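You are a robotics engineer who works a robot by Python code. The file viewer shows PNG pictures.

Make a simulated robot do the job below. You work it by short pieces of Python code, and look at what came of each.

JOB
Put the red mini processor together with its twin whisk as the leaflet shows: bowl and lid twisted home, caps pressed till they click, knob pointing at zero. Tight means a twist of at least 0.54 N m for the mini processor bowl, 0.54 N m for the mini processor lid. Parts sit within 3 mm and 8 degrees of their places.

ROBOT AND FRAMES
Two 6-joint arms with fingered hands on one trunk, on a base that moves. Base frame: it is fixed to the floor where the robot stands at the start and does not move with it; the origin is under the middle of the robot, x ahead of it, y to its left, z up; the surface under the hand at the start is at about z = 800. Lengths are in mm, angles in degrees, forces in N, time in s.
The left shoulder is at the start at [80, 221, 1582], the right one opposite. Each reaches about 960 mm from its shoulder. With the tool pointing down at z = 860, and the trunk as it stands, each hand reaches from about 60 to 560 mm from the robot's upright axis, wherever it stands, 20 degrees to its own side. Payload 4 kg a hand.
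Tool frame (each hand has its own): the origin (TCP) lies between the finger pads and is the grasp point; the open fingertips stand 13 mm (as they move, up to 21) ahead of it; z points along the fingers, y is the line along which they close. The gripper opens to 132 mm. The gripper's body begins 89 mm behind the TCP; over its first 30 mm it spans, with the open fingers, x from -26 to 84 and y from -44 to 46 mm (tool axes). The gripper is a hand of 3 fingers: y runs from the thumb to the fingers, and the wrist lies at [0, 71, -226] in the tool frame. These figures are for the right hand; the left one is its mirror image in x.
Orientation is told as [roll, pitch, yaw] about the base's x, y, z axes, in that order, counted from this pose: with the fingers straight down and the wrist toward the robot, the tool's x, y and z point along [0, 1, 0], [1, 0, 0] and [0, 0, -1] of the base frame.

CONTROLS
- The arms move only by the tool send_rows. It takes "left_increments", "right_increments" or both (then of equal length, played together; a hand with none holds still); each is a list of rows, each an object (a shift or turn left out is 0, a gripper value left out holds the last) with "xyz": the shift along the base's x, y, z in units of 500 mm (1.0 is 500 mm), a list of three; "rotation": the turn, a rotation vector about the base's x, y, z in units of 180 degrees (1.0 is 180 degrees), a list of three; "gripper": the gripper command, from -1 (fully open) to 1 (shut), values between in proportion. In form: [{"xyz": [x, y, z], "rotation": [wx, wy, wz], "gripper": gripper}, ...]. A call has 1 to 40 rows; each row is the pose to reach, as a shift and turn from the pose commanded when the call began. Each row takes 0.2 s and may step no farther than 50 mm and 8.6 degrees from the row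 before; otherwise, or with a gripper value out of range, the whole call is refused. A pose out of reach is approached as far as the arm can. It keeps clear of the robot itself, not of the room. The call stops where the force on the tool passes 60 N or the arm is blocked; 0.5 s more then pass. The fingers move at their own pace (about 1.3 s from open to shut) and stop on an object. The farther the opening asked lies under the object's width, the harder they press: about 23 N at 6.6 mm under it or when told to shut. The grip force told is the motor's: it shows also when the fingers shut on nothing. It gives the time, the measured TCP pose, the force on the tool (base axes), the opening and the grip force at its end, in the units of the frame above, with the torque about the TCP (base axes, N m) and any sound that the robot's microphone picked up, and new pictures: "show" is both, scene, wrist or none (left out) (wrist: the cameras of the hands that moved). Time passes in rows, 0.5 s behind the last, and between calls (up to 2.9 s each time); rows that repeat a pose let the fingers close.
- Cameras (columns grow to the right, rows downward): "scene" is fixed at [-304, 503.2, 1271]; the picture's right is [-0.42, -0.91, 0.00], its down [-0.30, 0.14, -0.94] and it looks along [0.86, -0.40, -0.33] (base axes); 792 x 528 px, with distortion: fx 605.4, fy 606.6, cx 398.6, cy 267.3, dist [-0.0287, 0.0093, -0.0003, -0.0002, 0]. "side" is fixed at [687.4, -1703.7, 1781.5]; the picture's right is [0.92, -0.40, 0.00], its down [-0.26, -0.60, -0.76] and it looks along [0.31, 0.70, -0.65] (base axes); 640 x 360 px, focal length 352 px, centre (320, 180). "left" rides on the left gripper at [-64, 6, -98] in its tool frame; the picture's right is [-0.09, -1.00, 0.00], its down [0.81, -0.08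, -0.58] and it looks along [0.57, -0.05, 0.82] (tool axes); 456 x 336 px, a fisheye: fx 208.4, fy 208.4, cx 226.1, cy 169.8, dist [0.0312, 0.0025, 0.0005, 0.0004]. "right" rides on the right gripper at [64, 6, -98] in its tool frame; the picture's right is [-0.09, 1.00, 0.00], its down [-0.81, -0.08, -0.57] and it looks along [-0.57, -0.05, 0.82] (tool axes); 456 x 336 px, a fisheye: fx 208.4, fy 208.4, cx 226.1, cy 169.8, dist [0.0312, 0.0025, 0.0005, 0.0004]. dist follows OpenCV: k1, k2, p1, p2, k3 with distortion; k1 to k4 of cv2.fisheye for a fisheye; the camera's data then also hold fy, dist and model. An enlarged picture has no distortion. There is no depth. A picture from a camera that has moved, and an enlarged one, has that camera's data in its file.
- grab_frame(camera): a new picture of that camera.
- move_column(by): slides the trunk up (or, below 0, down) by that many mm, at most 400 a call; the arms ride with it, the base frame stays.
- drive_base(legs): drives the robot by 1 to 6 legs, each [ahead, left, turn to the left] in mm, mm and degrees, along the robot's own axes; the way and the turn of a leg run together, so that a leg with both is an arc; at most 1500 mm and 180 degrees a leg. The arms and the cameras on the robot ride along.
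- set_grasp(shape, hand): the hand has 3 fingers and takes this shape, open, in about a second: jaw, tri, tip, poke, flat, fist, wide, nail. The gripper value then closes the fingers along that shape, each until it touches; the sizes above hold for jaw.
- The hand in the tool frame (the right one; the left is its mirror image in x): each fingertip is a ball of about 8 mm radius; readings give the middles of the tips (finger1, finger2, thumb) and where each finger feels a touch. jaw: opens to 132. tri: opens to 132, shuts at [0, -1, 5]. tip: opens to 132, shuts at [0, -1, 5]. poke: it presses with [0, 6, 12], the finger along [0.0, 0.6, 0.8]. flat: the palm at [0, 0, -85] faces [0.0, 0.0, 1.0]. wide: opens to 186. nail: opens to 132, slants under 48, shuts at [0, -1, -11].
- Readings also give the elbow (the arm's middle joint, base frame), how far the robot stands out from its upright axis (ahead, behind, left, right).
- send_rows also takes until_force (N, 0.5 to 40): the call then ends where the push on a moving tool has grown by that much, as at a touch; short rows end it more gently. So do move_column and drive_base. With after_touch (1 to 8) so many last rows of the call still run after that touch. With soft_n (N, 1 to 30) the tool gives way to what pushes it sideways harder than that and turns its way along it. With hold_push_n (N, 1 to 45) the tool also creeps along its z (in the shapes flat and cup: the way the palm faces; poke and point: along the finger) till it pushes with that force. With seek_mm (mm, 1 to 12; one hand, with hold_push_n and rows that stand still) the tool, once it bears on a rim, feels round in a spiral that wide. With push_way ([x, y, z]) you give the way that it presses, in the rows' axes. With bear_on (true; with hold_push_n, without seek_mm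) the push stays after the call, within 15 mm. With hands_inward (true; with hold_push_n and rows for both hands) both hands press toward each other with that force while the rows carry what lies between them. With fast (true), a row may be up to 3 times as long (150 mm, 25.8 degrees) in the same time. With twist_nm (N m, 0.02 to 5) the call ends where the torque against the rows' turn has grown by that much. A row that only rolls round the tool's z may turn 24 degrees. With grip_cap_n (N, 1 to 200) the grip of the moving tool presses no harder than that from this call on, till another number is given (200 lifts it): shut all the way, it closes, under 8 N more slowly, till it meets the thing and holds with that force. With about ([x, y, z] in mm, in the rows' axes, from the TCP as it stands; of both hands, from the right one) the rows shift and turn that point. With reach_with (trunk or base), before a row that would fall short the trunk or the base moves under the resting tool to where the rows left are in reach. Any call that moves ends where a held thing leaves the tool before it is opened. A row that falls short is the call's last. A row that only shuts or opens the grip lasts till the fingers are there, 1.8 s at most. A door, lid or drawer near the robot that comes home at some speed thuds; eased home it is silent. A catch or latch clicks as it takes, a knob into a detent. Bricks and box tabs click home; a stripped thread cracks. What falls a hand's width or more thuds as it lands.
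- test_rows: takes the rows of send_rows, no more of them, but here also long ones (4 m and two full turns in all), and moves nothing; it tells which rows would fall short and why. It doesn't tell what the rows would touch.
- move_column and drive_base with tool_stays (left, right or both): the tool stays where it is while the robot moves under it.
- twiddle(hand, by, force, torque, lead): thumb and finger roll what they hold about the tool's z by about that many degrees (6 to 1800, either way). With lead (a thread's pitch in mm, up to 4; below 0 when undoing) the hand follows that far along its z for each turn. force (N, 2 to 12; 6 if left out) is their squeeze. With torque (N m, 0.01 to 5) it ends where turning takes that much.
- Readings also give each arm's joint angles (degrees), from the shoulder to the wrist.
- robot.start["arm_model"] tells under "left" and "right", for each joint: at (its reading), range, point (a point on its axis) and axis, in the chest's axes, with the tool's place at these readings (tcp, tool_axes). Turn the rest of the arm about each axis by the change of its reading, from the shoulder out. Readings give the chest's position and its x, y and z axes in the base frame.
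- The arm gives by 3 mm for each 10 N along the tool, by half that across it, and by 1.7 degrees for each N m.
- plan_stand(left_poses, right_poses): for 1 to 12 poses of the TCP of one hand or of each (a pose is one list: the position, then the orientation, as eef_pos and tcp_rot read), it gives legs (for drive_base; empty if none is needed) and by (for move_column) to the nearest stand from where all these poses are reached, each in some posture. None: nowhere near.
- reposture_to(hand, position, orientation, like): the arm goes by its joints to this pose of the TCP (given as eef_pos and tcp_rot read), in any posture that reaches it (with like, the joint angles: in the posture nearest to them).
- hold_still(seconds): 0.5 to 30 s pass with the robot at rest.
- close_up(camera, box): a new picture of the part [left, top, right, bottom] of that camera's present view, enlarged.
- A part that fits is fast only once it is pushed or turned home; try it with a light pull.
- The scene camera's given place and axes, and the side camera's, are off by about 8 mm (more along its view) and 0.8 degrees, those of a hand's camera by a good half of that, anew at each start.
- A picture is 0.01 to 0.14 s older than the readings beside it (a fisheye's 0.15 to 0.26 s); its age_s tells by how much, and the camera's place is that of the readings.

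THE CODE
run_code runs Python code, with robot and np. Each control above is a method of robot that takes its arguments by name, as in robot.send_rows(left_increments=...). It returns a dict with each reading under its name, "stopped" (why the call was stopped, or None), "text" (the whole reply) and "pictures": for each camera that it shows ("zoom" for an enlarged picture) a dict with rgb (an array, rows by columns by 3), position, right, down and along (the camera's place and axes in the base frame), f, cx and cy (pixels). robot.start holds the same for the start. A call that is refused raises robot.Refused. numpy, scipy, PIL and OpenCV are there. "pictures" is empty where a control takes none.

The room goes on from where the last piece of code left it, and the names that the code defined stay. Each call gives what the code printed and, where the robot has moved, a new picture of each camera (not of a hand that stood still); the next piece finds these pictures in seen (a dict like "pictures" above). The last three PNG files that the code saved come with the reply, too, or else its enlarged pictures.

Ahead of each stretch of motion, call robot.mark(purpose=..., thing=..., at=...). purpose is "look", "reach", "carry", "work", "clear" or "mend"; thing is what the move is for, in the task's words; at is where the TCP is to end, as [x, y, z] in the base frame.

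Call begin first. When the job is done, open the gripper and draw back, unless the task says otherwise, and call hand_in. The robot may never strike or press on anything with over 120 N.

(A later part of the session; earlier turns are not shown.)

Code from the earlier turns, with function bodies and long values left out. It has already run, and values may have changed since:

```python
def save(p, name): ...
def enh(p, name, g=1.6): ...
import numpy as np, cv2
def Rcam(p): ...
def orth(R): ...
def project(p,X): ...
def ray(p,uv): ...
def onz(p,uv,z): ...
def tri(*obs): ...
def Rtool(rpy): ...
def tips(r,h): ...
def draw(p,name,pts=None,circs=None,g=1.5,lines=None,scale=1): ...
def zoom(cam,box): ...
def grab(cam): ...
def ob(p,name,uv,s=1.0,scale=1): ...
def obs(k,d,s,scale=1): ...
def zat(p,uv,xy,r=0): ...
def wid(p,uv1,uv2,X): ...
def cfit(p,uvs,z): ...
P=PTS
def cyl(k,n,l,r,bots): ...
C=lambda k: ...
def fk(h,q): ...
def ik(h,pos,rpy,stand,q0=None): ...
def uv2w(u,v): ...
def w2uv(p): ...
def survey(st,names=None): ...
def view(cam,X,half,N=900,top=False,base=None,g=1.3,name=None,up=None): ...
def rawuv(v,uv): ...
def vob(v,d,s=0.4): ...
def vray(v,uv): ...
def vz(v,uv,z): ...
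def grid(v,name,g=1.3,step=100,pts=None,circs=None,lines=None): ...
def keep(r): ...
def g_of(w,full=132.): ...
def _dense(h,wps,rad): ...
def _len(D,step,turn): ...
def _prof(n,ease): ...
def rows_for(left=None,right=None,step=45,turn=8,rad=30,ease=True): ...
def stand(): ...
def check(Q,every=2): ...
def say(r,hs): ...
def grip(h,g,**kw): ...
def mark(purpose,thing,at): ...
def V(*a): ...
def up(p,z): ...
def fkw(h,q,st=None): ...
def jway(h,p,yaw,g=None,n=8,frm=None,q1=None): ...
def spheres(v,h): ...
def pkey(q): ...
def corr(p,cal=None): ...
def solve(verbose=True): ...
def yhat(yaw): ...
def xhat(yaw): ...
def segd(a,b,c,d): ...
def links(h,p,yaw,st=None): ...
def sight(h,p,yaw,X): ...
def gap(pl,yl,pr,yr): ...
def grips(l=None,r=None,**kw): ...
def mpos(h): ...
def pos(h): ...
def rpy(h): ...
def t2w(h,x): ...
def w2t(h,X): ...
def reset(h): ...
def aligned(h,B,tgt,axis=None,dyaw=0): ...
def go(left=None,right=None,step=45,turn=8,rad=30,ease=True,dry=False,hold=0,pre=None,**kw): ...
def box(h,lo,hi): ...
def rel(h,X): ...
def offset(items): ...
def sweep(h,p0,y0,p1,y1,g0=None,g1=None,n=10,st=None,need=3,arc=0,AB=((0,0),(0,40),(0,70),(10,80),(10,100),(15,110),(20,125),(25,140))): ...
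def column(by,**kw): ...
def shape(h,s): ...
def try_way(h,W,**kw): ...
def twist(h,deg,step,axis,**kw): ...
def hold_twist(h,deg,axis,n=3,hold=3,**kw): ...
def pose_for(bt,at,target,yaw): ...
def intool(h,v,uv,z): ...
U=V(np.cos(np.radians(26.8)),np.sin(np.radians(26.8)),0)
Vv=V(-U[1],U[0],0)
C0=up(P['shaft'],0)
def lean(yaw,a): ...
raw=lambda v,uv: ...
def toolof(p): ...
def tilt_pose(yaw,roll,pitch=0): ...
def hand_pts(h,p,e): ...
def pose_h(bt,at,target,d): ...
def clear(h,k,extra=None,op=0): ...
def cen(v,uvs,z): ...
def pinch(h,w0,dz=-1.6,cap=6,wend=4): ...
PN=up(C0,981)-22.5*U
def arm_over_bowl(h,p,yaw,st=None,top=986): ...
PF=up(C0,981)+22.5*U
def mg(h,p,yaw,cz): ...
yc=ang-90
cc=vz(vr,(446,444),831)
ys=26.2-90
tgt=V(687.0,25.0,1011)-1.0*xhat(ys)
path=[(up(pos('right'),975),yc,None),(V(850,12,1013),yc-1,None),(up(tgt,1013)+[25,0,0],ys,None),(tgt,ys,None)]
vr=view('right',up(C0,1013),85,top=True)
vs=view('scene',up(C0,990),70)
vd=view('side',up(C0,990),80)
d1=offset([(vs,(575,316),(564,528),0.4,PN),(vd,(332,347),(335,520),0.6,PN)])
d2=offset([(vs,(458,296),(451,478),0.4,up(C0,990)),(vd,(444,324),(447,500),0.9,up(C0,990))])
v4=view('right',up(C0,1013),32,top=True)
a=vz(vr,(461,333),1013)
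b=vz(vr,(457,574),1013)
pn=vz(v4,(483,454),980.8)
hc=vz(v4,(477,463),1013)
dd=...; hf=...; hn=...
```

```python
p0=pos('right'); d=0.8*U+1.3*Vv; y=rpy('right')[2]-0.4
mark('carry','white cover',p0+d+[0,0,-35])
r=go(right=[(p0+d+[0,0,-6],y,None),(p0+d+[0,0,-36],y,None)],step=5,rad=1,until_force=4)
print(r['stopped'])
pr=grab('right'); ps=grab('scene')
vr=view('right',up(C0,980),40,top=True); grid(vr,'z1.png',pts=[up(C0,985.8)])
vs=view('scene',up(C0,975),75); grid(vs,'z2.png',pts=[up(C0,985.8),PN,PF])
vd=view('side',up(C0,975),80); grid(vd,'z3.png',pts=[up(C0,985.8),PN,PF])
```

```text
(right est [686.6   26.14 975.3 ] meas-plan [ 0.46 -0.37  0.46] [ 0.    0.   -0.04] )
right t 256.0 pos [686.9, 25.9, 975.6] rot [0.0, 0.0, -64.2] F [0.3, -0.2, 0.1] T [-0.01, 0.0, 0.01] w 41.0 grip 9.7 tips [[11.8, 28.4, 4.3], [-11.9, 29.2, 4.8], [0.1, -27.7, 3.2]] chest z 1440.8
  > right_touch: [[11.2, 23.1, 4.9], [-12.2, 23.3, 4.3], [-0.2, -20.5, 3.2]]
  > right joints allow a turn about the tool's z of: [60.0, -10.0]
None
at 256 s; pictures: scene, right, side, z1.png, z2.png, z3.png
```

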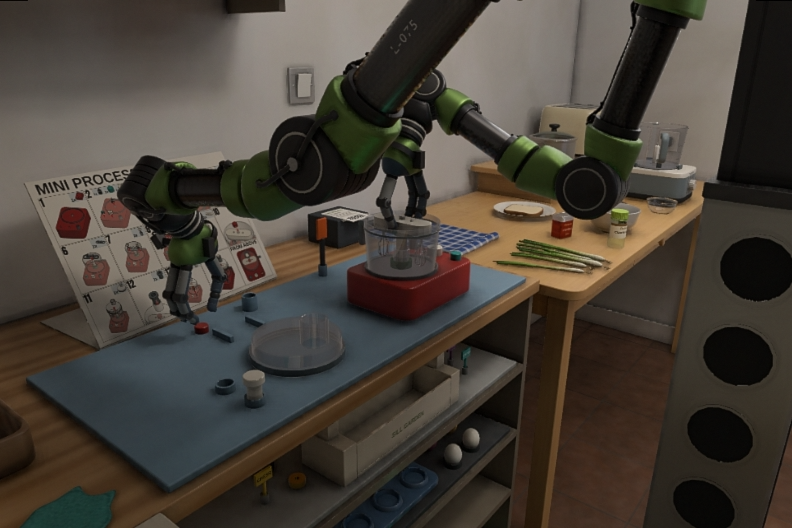

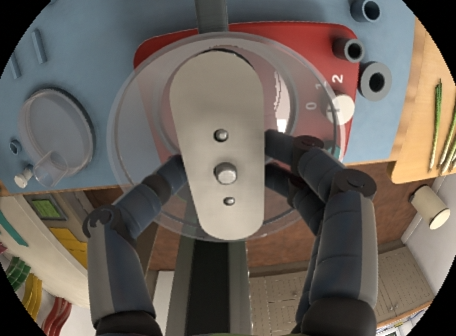

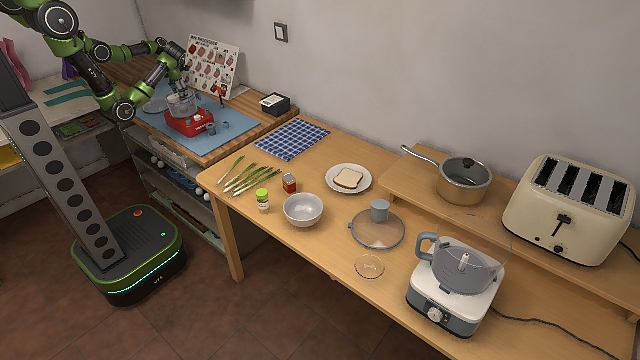

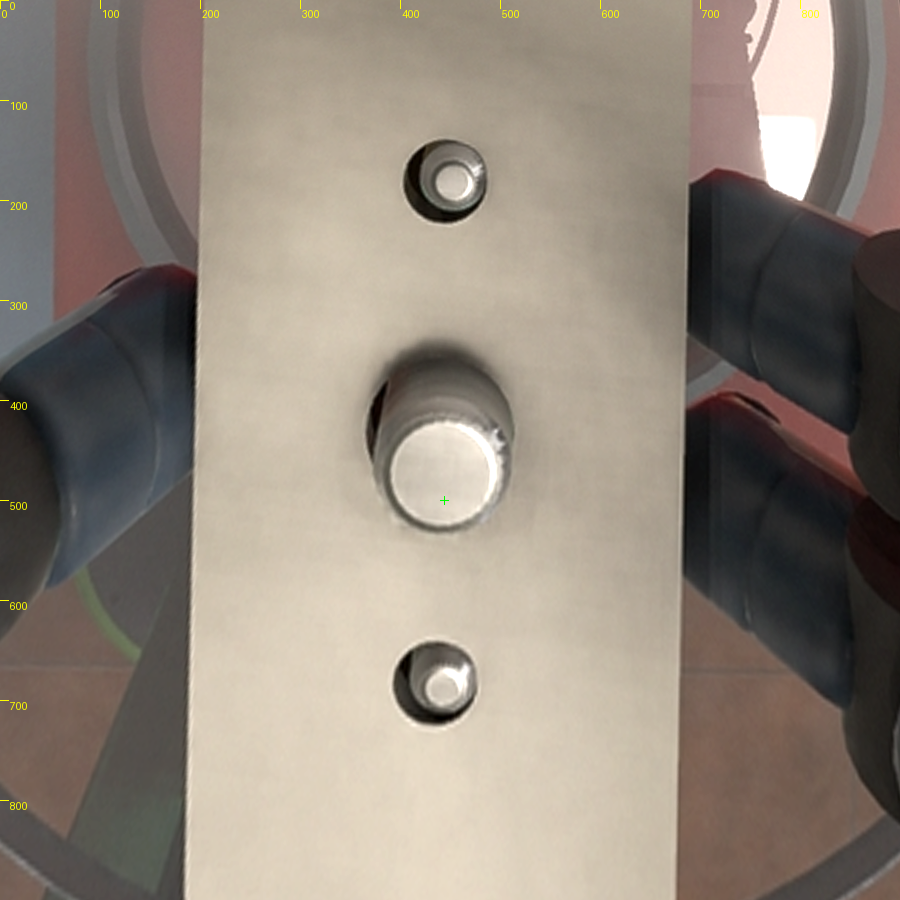

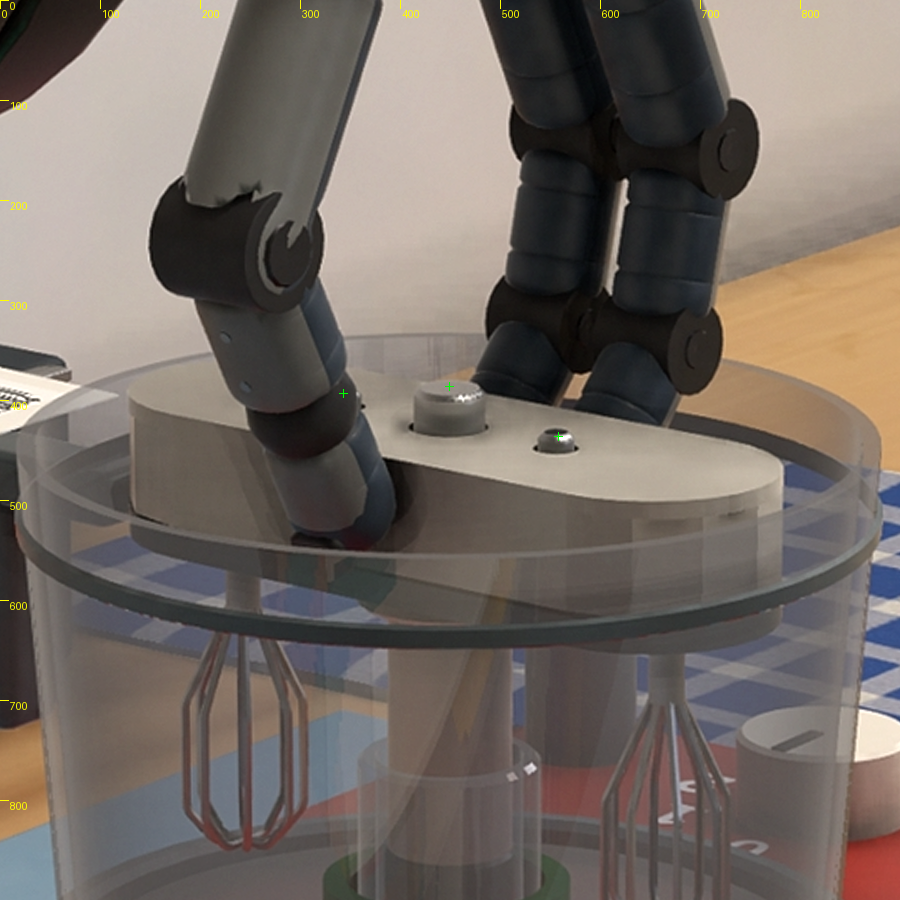

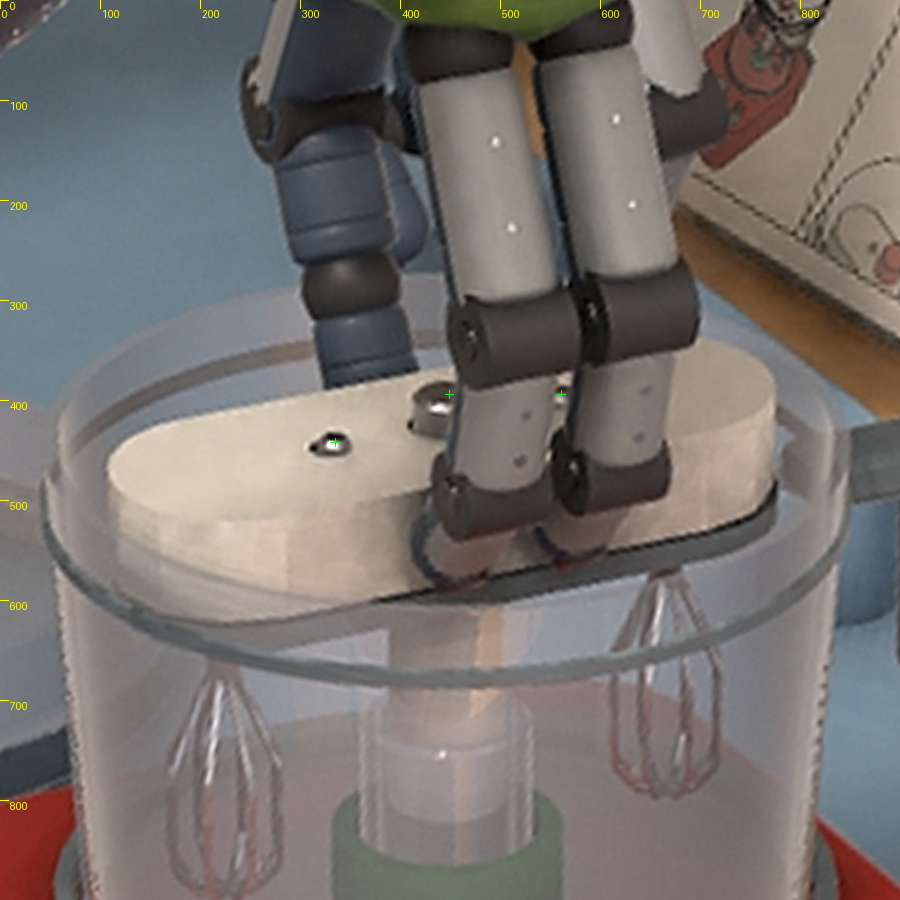

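```python
p0=pos('right'); d=-0.4*Vv+0.2*U
mark('work','white cover',p0+d+[0,0,-3])
rows=[dict(xyz=((d+[0,0,-1.0*(i+1)])/500).tolist()) for i in range(6)]
r=keep(robot.send_rows(right_increments=rows,until_force=7)); reset('right'); say(r,['right']); print(r['stopped'])
ps=grab('scene')
vs=view('scene',up(C0,975),75); grid(vs,'z2.png',pts=[up(C0,985.8),PN,PF])
vd=view('side',up(C0,975),80); grid(vd,'z3.png',pts=[up(C0,985.8),PN,PF])
pl=grab('left'); vl=view('left',P['redcap'],40,top=True); grid(vl,'z1.png',pts=[P['redcap'],up(pos('left'),822.8)])
```

```text
STOPPED: stopped in row 6 (right hand): the force on the tool changed by as much as was asked; the commanded pose now lies on the row's line, as far along as the tool got
right t 257.7 pos [687.6, 25.2, 974.1] rot [0.0, -0.1, -64.2] F [-0.1, 0.7, 1.9] T [0.0, 0.04, 0.01] w 41.2 grip 10.1 tips [[12.5, 28.7, 4.8], [-11.5, 27.6, 4.7], [0.1, -27.7, 3.2]] chest z 1440.7
  > right_touch: [[11.5, 22.0, 4.9], [-11.6, 22.8, 5.9], [0.0, -20.4, 3.4]]
  > right joints allow a turn about the tool's z of: [60.0, -10.0]
  > stopped in row 6 (right hand): the force on the tool changed by as much as was asked; the commanded pose now lies on the row's line, as far along as the tool got
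stopped in row 6 (right hand): the force on the tool changed by as much as was asked; the commanded pose now lies on the row's line, as far along as the tool got
at 258 s; pictures: scene, side, z2.png, z3.png, z1.png
```

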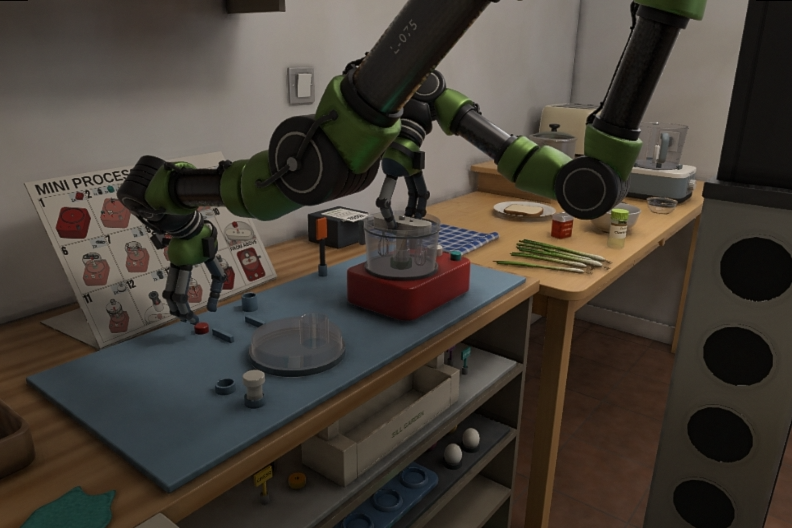

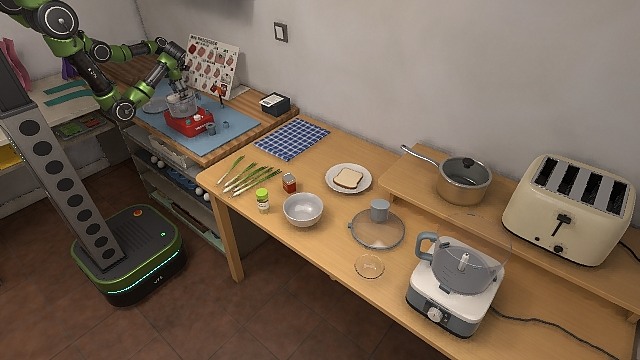

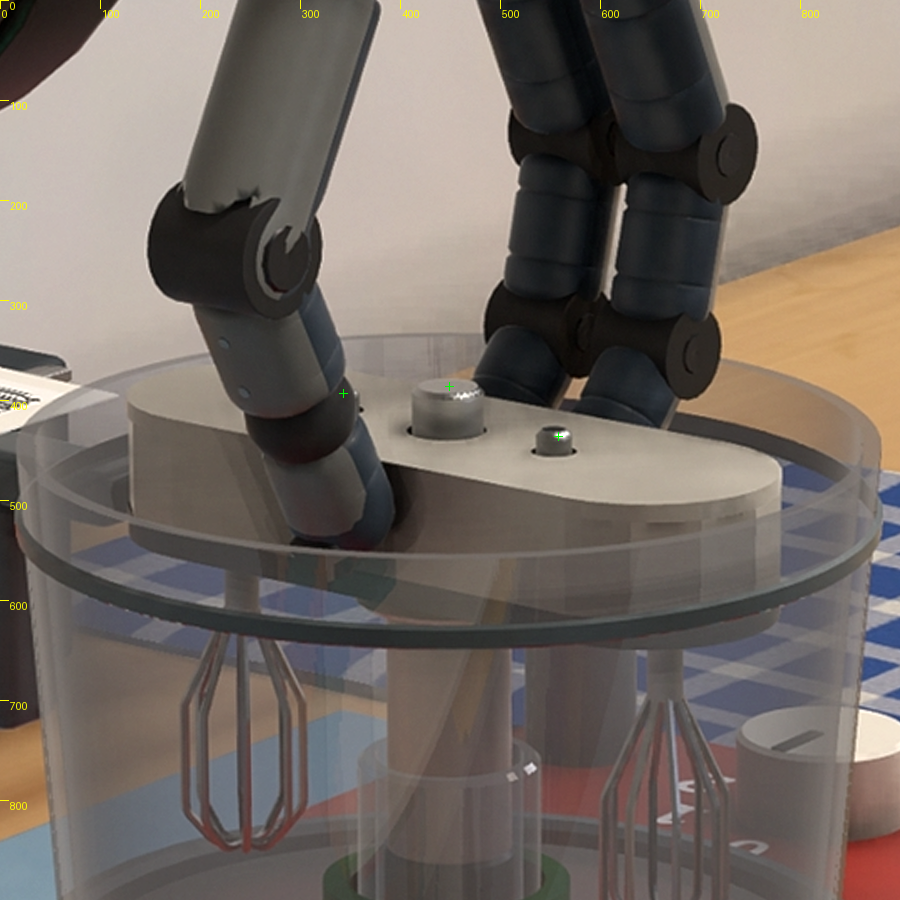

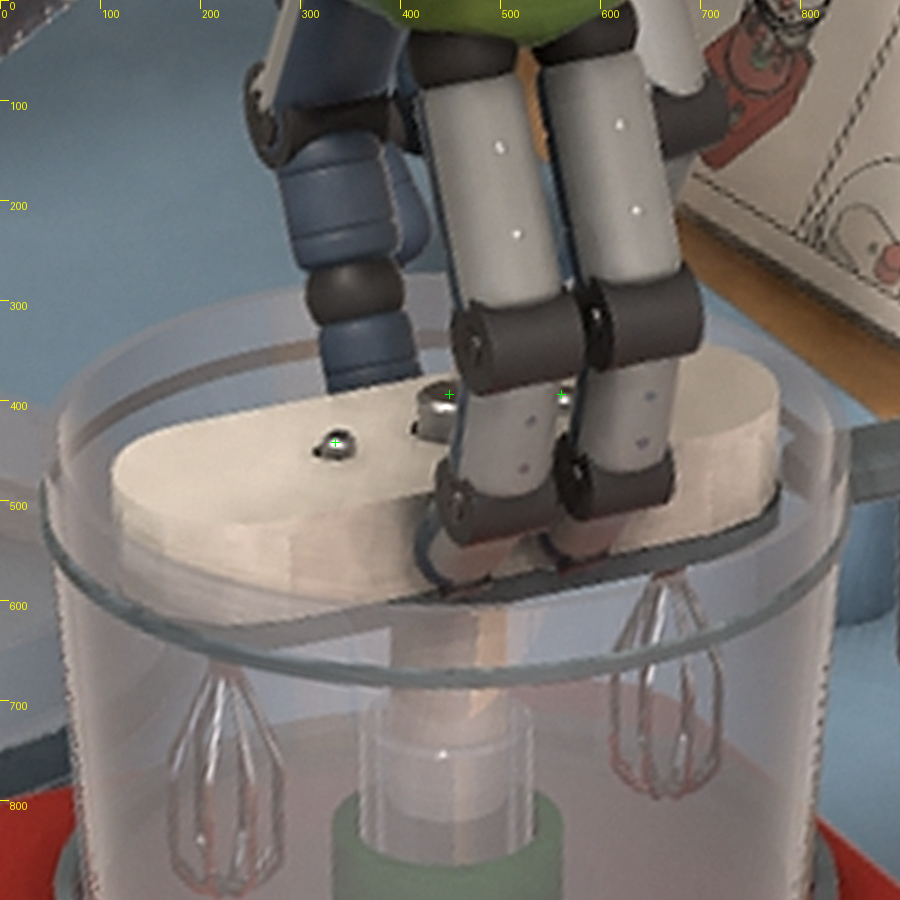

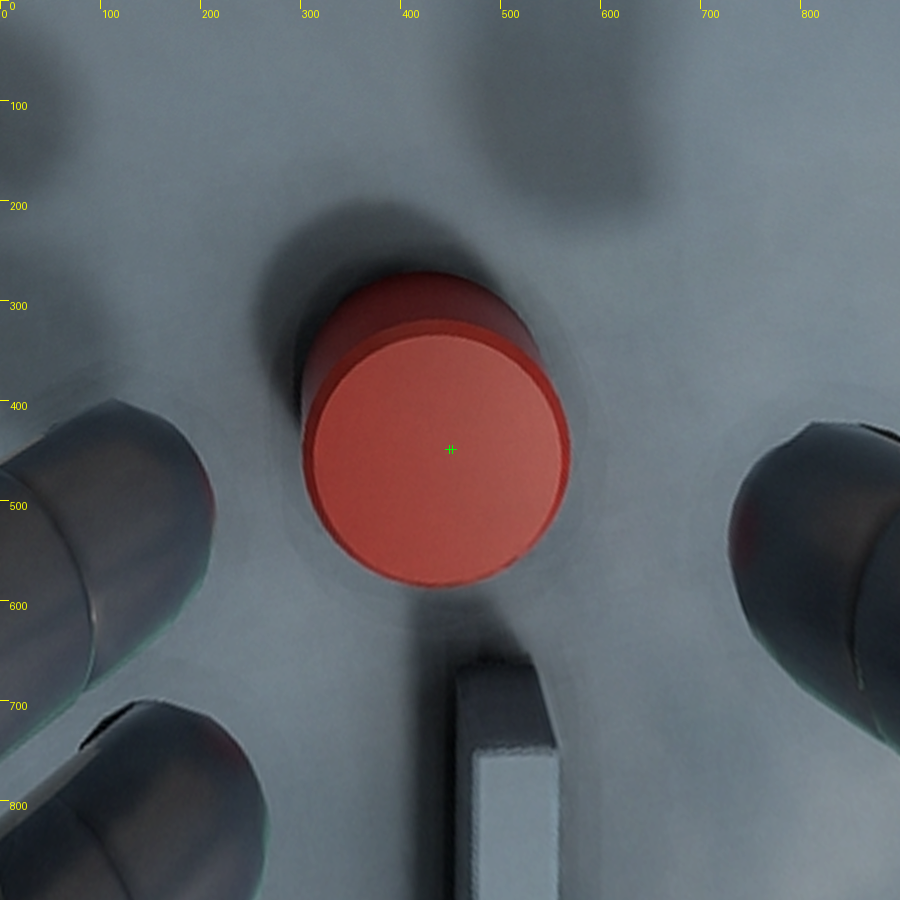

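```python
SL=P['sleeve']
for y in (-160,-153,-145,-135,-128,-120,0,15,27):
    print(y,[mg('right',up(SL,861),y,cz) for cz in (1442,1520,1580,1620)],[mg('right',up(SL,930),y,cz) for cz in (1442,1520,1580,1620)],clear('right',np.r_[up(SL,861),0,0,y],op=32))
print(robot.start['text'][:1500])
```

```text
-160 [-9, -5, -3, -1] [-12, -8, -6, -4] {'spat': 199, 'handle': 151, 'bowl': 75, 'base': 12, 'holder': 45, 'sleeve': 16}
-153 [6, 8, 11, 15] [4, 6, 8, 10] {'spat': 193, 'handle': 145, 'bowl': 80, 'base': 19, 'holder': 40, 'sleeve': 16}
-145 [16, 20, 25, 31] [13, 16, 20, 23] {'spat': 187, 'handle': 139, 'bowl': 79, 'base': 24, 'holder': 35, 'sleeve': 16}
-135 [28, 34, 41, 47] [24, 29, 33, 37] {'spat': 181, 'handle': 134, 'bowl': 76, 'base': 16, 'holder': 26, 'sleeve': 16}
-128 [36, 43, 50, 57] [31, 37, 42, 46] {'spat': 179, 'handle': 131, 'bowl': 71, 'base': 9, 'holder': 19, 'sleeve': 16}
-120 [41, 52, 59, 57] [32, 43, 51, 55] {'spat': 179, 'handle': 128, 'bowl': 65, 'base': 0, 'holder': 12, 'sleeve': 16}
0 [-68, -11, 13, -11] [-105, -62, -18, 4] {'spat': 172, 'handle': 96, 'bowl': 37, 'base': 1, 'holder': 53, 'sleeve': 16}
15 [-73, -14, 12, -12] [-111, -68, -22, 3] {'spat': 182, 'handle': 96, 'bowl': 24, 'base': 18, 'holder': 40, 'sleeve': 16}
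27 [-71, -13, 12, -12] [-109, -66, -21, 4] {'spat': 184, 'handle': 94, 'bowl': 21, 'base': 19, 'holder': 31, 'sleeve': 16}
time_s: 0.0
left_eef_pos: [442.3, 594.8, 985.6]
left_tcp_rot: [-0.1, 0.1, -0.1]
left_ft_force: [0.2, 0.2, 0.5]
left_torque: [0.03, 0.02, 0.04]
left_width: 132.0
left_grasp_force: 0.1
left_shape: jaw
left_fingertips: [[-11.8, 73.3, 5.2], [12.6, 73.8, 4.9], [0.3, -75.3, 3.5]]
left_joint angles: [40.8, 32.1, 0.0, 52.4, -27.4, -114.1, -45.5]
left_elbow: [253.4, 371.2, 1284.7]
right_eef_pos: [591.9, -57.4, 986.5]
right_tcp_rot: [-0.1, 0.2, 0.1]
right_ft_force: [-0.2, 0.0, 0.1]
right_torque: [0.0, -0.03, -0.01]
right_width: 132.0
right_grasp_force: 0.1
right_shape: jaw
right_fingertips: [[12.6, 73.9, 5.2], [-11.9, 73.5, 4.8], [0.0, -74.4, 4.2]]
right_joint angles: [-15.6, 41.3, 0.0, 36.1, 11.1, -115.8, 17.0]
right_elbow: [344.1, -143.2, 1324.2]
trunk travel left (down, up): [-834.0, 6.0]
robot x, y, heading: [1.4, 1.4, -0.1]
stands out: [725.0, 290.0, 650.0, 307.0]
chest position: [4.7, 2.6, 1582.4]
chest axes: [[1.0, 0.0, -0.0031], [0.0, 1.0, -0.0015], [0.0031, 0.0015, 1.0]]
at 258 s; pictures: none, as the robot has not moved
```

```python
CAP=vz(vl,(438,457),822.8); print(CAP,pos('left'))
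CAP=0.6*CAP+0.4*P['redcap']
ycap=rpy('left')[2]
p0=pos('right'); y0=rpy('right')[2]
pathR=[(up(p0,1010),y0,g_of(58)),(V(750,-60,1012),-105,g_of(62)),(up(SL,965),-135,g_of(66)),(up(SL,905),-140,g_of(66))]
pathL=[(up(CAP,829),ycap,g_of(34))]
go(left=pathL,right=pathR,pre={'right':(g_of(58),0)},dry=True,rad=20)
rows,Q=rows_for(None,pathR,rad=20)
for k in Q['right']: print(np.round(k[:7],1),clear('right',k,op=(1-k[6])*33))
```

```text
[700.23 402.42 822.8 ] [701.44 401.61 852.17]
left rows 12 joint margins [34, 35, 36, 37, 36, 35, 34] end q [  6.  39.   0.  36.  41. -76.  84.]
right rows 12 joint margins [5, 9, 14, 20, 25, 20, 19] end q [ 14.  -0.   0. 107.  18. -71. 153.]
every row is in reach
left 
[687.6  25.2 991.6   0.   -0.1 -64.2   0.3] {'spat': 202, 'handle': 62, 'bowl': 0, 'base': 98, 'holder': 104, 'sleeve': 163}
[ 696.4   13.1 1010.     0.    -0.   -70.     0.1] {'spat': 211, 'handle': 73, 'bowl': 12, 'base': 116, 'holder': 107, 'sleeve': 163}
[ 707.7   -2.2 1010.6    0.     0.   -77.3    0.1] {'spat': 200, 'handle': 62, 'bowl': 13, 'base': 117, 'holder': 102, 'sleeve': 153}
[ 718.9  -17.6 1011.     0.     0.   -84.7    0.1] {'spat': 191, 'handle': 56, 'bowl': 17, 'base': 117, 'holder': 100, 'sleeve': 145}
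[ 730.2  -33.  1011.4    0.     0.   -92.1    0.1] {'spat': 183, 'handle': 55, 'bowl': 17, 'base': 117, 'holder': 101, 'sleeve': 140}
[ 741.4  -48.4 1011.5    0.     0.   -99.4    0.1] {'spat': 176, 'handle': 64, 'bowl': 18, 'base': 118, 'holder': 105, 'sleeve': 138}
[ 751.8  -63.9 1007.6    0.     0.  -106.8    0.1] {'spat': 171, 'handle': 72, 'bowl': 15, 'base': 114, 'holder': 98, 'sleeve': 133}
[ 760.9  -79.8  997.7    0.     0.  -114.1    0. ] {'spat': 169, 'handle': 84, 'bowl': 28, 'base': 104, 'holder': 84, 'sleeve': 123}
[ 769.7  -95.7  986.2    0.     0.  -121.5    0. ] {'spat': 172, 'handle': 101, 'bowl': 50, 'base': 93, 'holder': 72, 'sleeve': 111}
[ 778.5 -111.6  974.6    0.     0.  -128.9    0. ] {'spat': 177, 'handle': 122, 'bowl': 71, 'base': 85, 'holder': 61, 'sleeve': 101}
[ 785.7 -124.6  950.5    0.     0.  -136.1    0. ] {'spat': 182, 'handle': 141, 'bowl': 90, 'base': 63, 'holder': 47, 'sleeve': 81}
[ 785.9 -124.9  919.5    0.     0.  -138.8    0. ] {'spat': 182, 'handle': 144, 'bowl': 83, 'base': 36, 'holder': 33, 'sleeve': 53}
[ 785.9 -124.9  905.     0.     0.  -140.     0. ] {'spat': 183, 'handle': 142, 'bowl': 80, 'base': 26, 'holder': 33, 'sleeve': 42}
at 258 s; pictures: scene, side
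```

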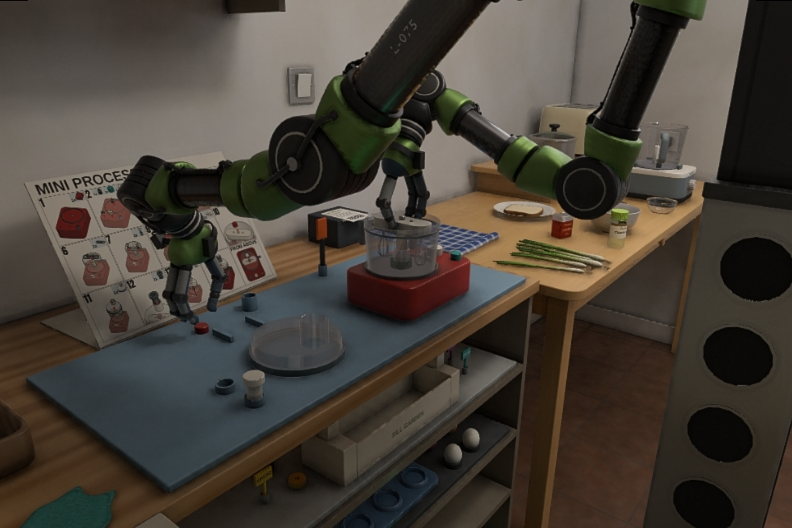

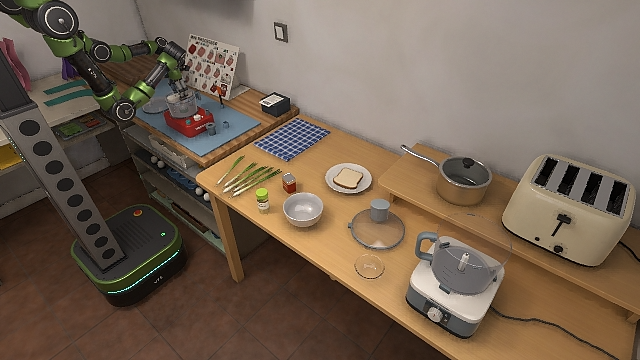

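```python
mark('clear','white cover',up(SL,905))
r=go(left=pathL,right=pathR,pre={'right':(g_of(58),0)},rad=20)
pl=grab('left'); vl=view('left',P['redcap'],40,top=True); grid(vl,'z1.png',pts=[CAP,up(pos('left'),822.8)])
ps=grab('scene'); vs=view('scene',up(C0,975),75); grid(vs,'z2.png',pts=[up(C0,985.8),PN,PF])
pr=grab('right'); vr=view('right',SL,70,top=True); grid(vr,'z3.png',pts=[SL])
```

```text
(left est [700.67 401.74 829.63] meas-plan [ 0.04 -1.29  1.8 ] [ 0.    0.2  -0.06] )
  (right est [ 785.71 -124.47  904.93] meas-plan [-0.47  1.34 -0.2 ] [ 0.2 -0.1  0.1] )
left t 261.9 pos [700.7, 400.9, 830.8] rot [0.0, 0.2, 127.1] F [0.6, 1.0, -0.3] T [0.0, 0.0, -0.02] w 33.6 grip 0.1 tips [[-12.0, 24.5, 5.2], [12.4, 25.3, 4.6], [0.3, -25.6, 4.3]] chest z 1440.8
right t 261.9 pos [785.4, -123.6, 904.8] rot [0.2, -0.1, -139.9] F [-0.5, 1.4, -0.1] T [0.0, -0.02, 0.01] w 65.7 grip 0.0 tips [[13.0, 41.3, 5.0], [-12.1, 40.1, 5.1], [-0.4, -42.3, 3.6]] chest z 1440.8
  > left joints allow a turn about the tool's z of: [20.0, -70.0]
  > right joints allow a turn about the tool's z of: [10.0, -80.0]
at 262 s; pictures: scene, right, left, side, z1.png, z2.png, z3.png
```

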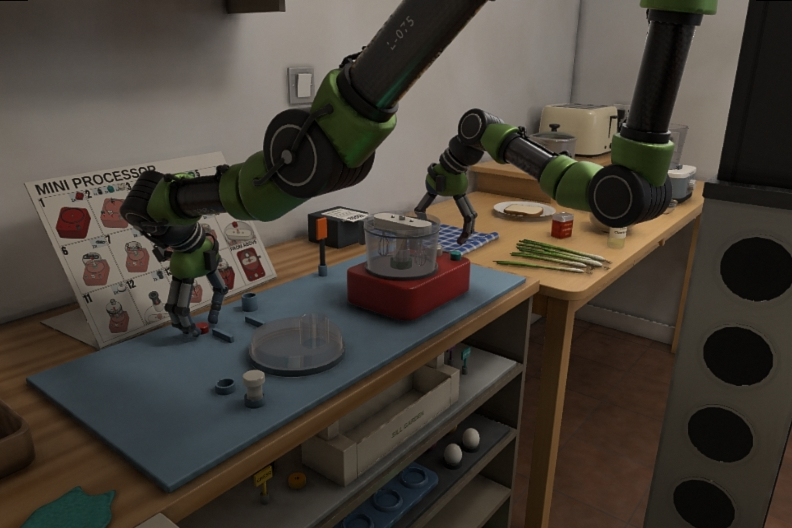

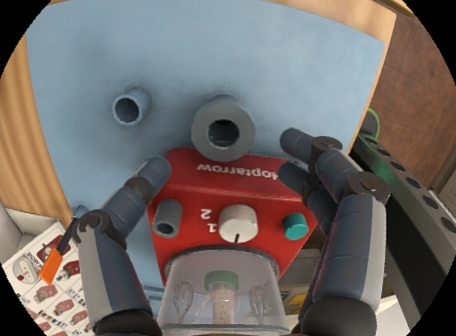

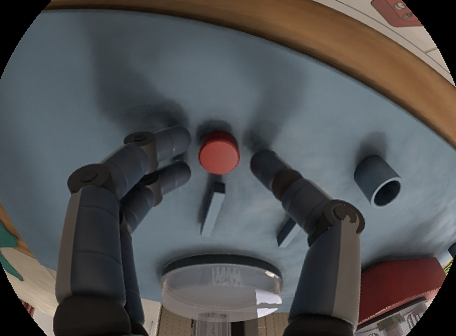

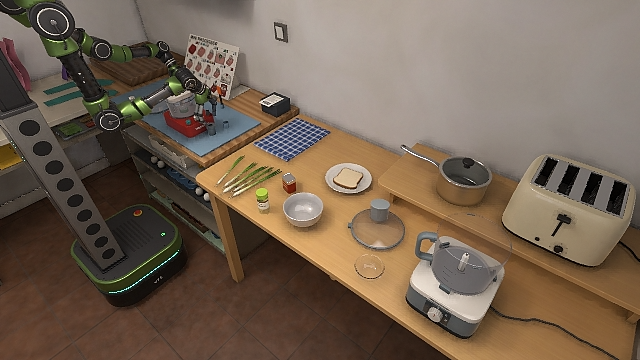

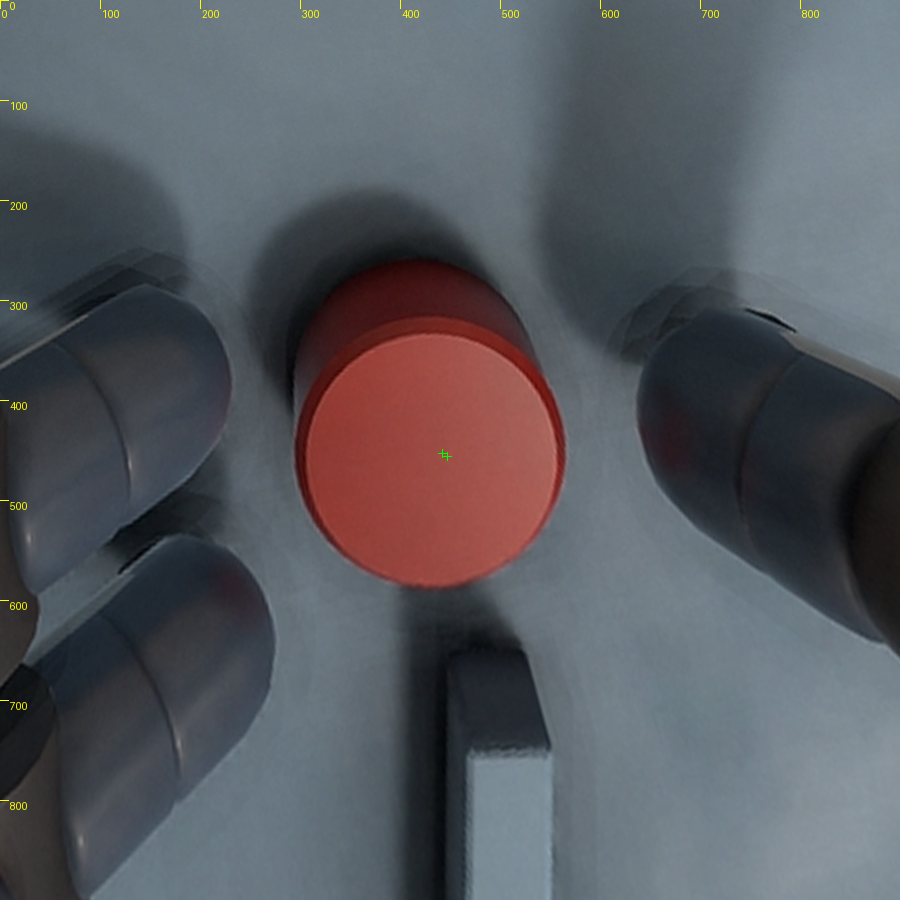

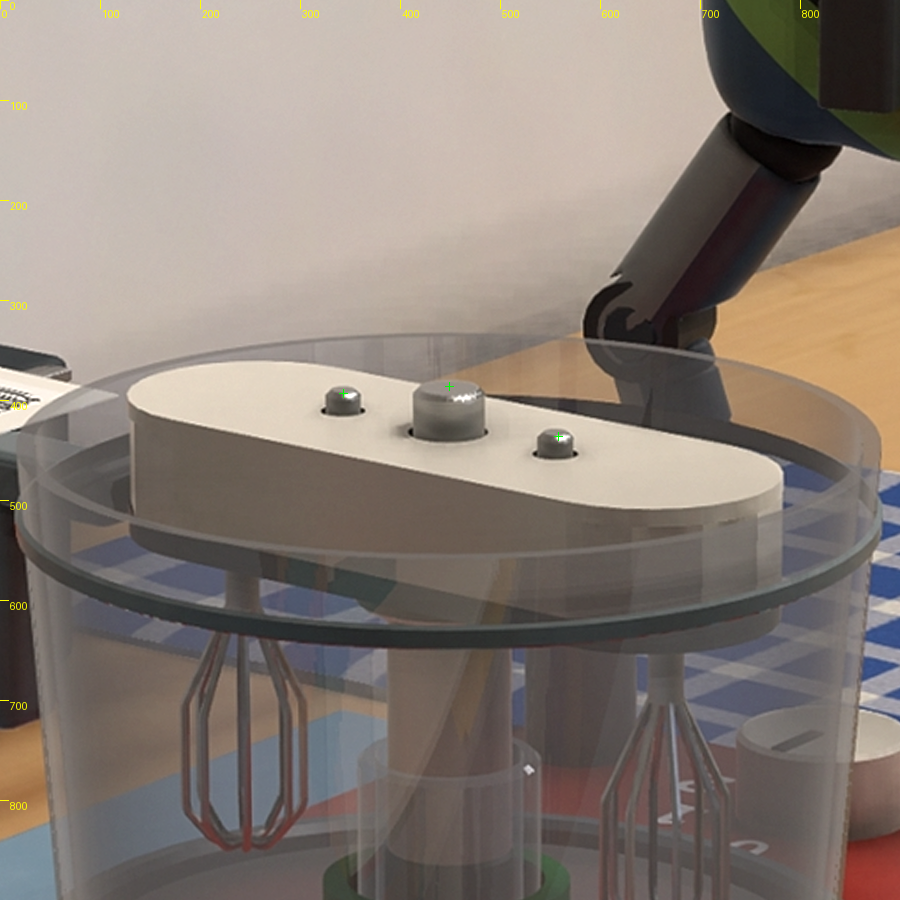

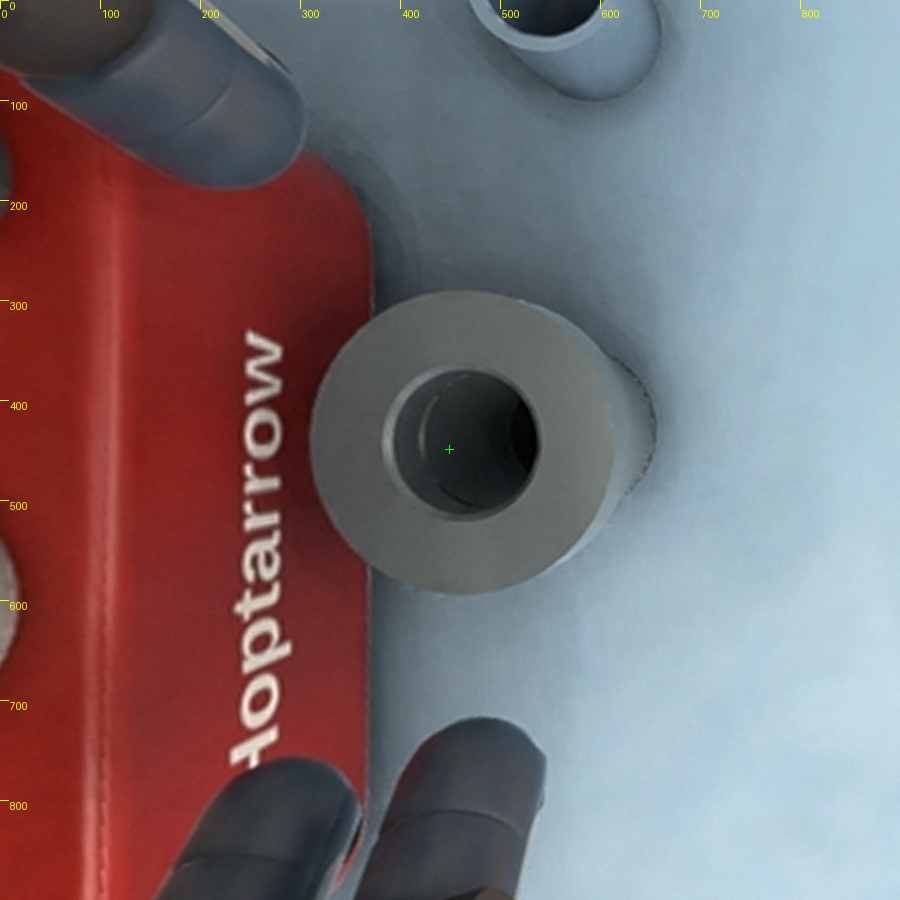

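```python
p0=pos('left'); d=-0.8*yhat(ycap)
mark('reach','red cap',up(p0+d,826))
rows=[dict(xyz=((d+[0,0,-1.5*(i+1)])/500).tolist()) for i in range(5)]
r=keep(robot.send_rows(left_increments=rows,until_force=2)); reset('left'); say(r,['left'])
r=pinch('left',34,dz=-0.6,cap=6,wend=4)
pl=grab('left'); vl=view('left',P['redcap'],40,top=True); grid(vl,'z1.png',pts=[CAP,up(pos('left'),822.8)])
ps=grab('scene'); vs=view('scene',up(CAP,825),45); grid(vs,'z2.png')
```

```text
STOPPED: stopped in row 5 (left hand): the force on the tool changed by as much as was asked; the commanded pose now lies on the row's line, as far along as the tool got
left t 263.3 pos [702.0, 402.0, 826.7] rot [0.1, 0.1, 127.1] F [-0.2, 0.2, 0.9] T [0.03, 0.02, 0.0] w 33.6 grip 0.1 tips [[-12.0, 24.5, 5.2], [12.4, 25.3, 4.6], [0.3, -25.6, 4.3]] chest z 1440.8
  > left_touch: [[-13.2, 23.9, 15.2], -, -]
  > left joints allow a turn about the tool's z of: [10.0, -70.0]
  > stopped in row 5 (left hand): the force on the tool changed by as much as was asked; the commanded pose now lies on the row's line, as far along as the tool got
left t 264.9 pos [701.8, 402.1, 826.6] rot [0.0, 0.2, 127.1] F [-0.2, -0.5, 2.4] T [0.0, 0.02, 0.02] w 15.9 grip 5.4 tips [[-11.2, 17.0, 5.5], [11.8, 15.9, 6.2], [-0.1, -17.2, 4.8]] chest z 1442.9
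  > left_mean force: [0.08, -0.49, 1.96]
  > left_touch: [[-8.8, 11.8, 7.7], [7.2, 10.7, 4.8], [1.4, -9.8, 4.6]]
  > right_mean force: [-0.16, -0.08, -0.02]
  > left joints allow a turn about the tool's z of: [10.0, -70.0]
at 265 s; pictures: scene, left, side, z1.png, z2.png
```

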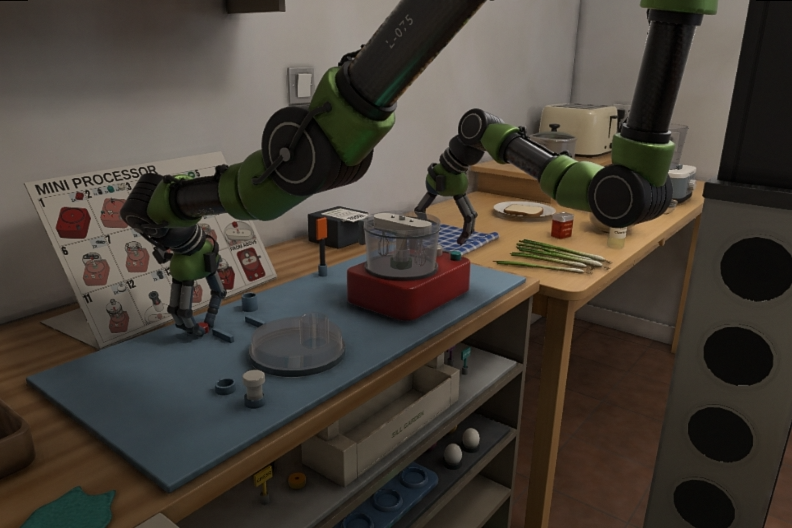

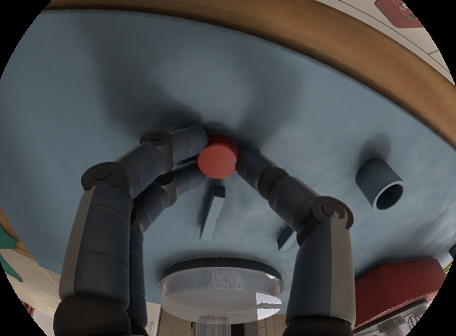

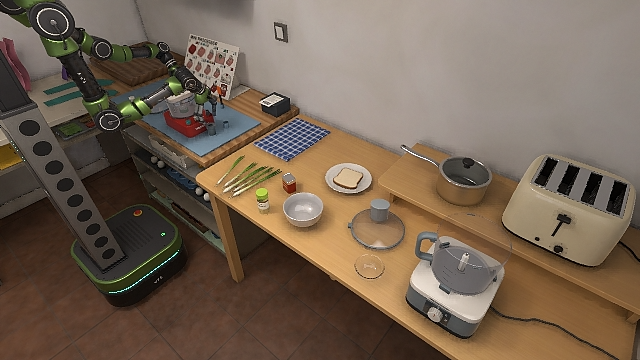

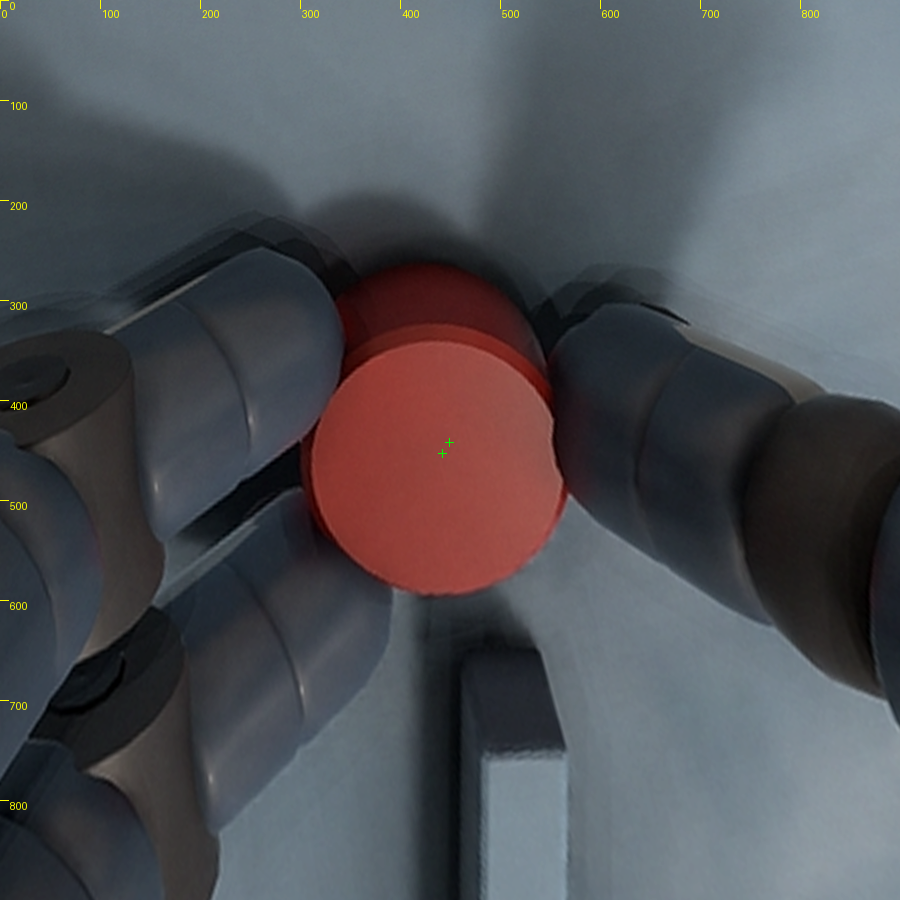

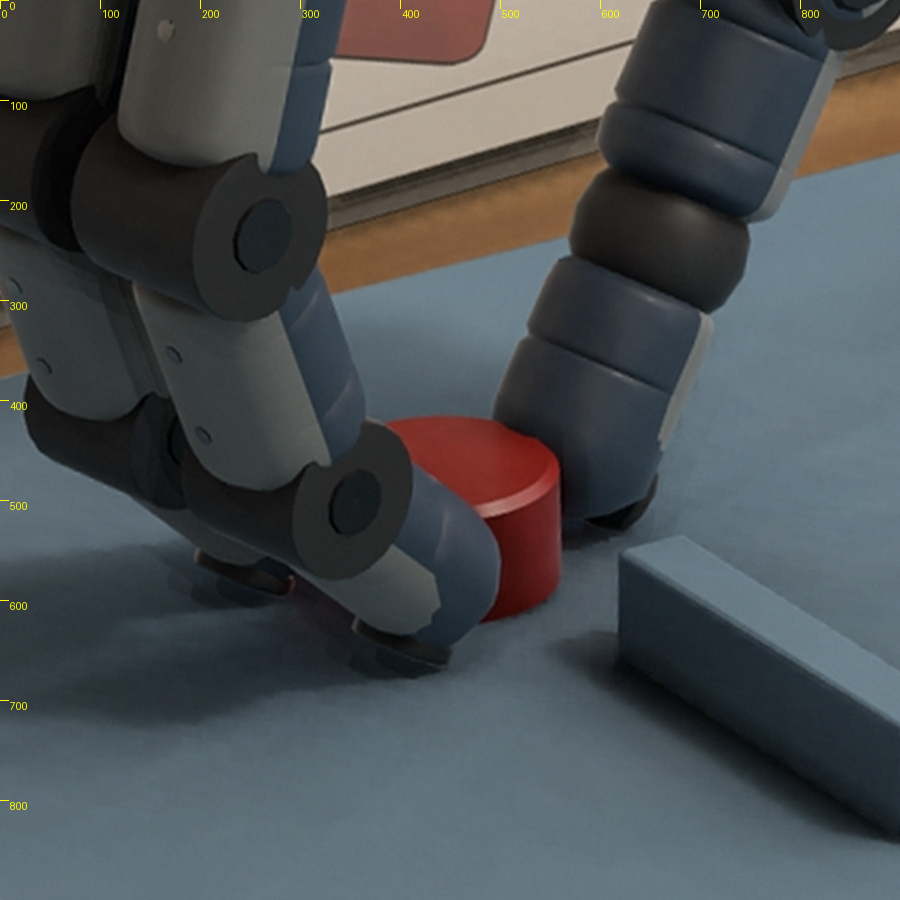

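```python
hc=up(C0,1008)-2.0*yhat(ycap)
pathL=[(up(pos('left'),900),ycap,None),(V(694,200,1012),ycap,None),(up(hc,1014)+[0,30,0],ycap,None),(hc,ycap,None)]
print(gap(hc,ycap,pos('right'),-140))
mark('carry','red cap',hc)
r=go(left=[(pos('left')+[0,0,22],ycap,None)],step=12)
if r['left_width']>12:
    r=go(left=pathL)
pl=grab('left'); vl=view('left',up(C0,993),35); grid(vl,'z1.png',pts=[up(C0,985.8)])
ps=grab('scene'); vs=view('scene',up(C0,993),45); grid(vs,'z2.png',pts=[up(C0,985.8)])
vd=view('side',up(C0,993),50); grid(vd,'z3.png',pts=[up(C0,985.8)])
```

```text
87
  (left est [701.45 401.61 848.35] meas-plan [-1.  -1.4  1. ] [ 0.1   0.2  -0.06] )
left t 266.0 pos [700.8, 400.7, 849.0] rot [0.1, 0.2, 127.1] F [0.5, 0.3, 0.0] T [-0.02, -0.03, -0.01] w 15.2 grip 6.4 tips [[-11.2, 17.0, 5.5], [11.8, 15.9, 6.2], [-0.1, -17.2, 4.8]] chest z 1442.9
  > left_touch: [[-8.1, 11.3, 5.3], [6.8, 12.2, 4.5], [1.5, -10.4, 4.3]]
  > left joints allow a turn about the tool's z of: [30.0, -70.0]
  (left est [ 687.71   24.24 1007.97] meas-plan [-0.33  0.55 -0.1 ] [-0.2  -0.2   0.04] )
left t 269.5 pos [687.5, 24.6, 1007.9] rot [-0.2, -0.2, 127.2] F [0.0, -0.5, 0.5] T [0.0, 0.0, 0.01] w 15.6 grip 5.7 tips [[-11.2, 17.0, 5.5], [12.1, 14.7, 4.9], [0.0, -16.7, 4.2]] chest z 1441.9
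  > left_touch: [[-8.3, 10.4, 5.4], [7.2, 11.0, 5.1], [-0.7, -9.6, 3.6]]
  > left joints allow a turn about the tool's z of: [50.0, -30.0]
at 270 s; pictures: scene, left, side, z1.png, z2.png, z3.png
```

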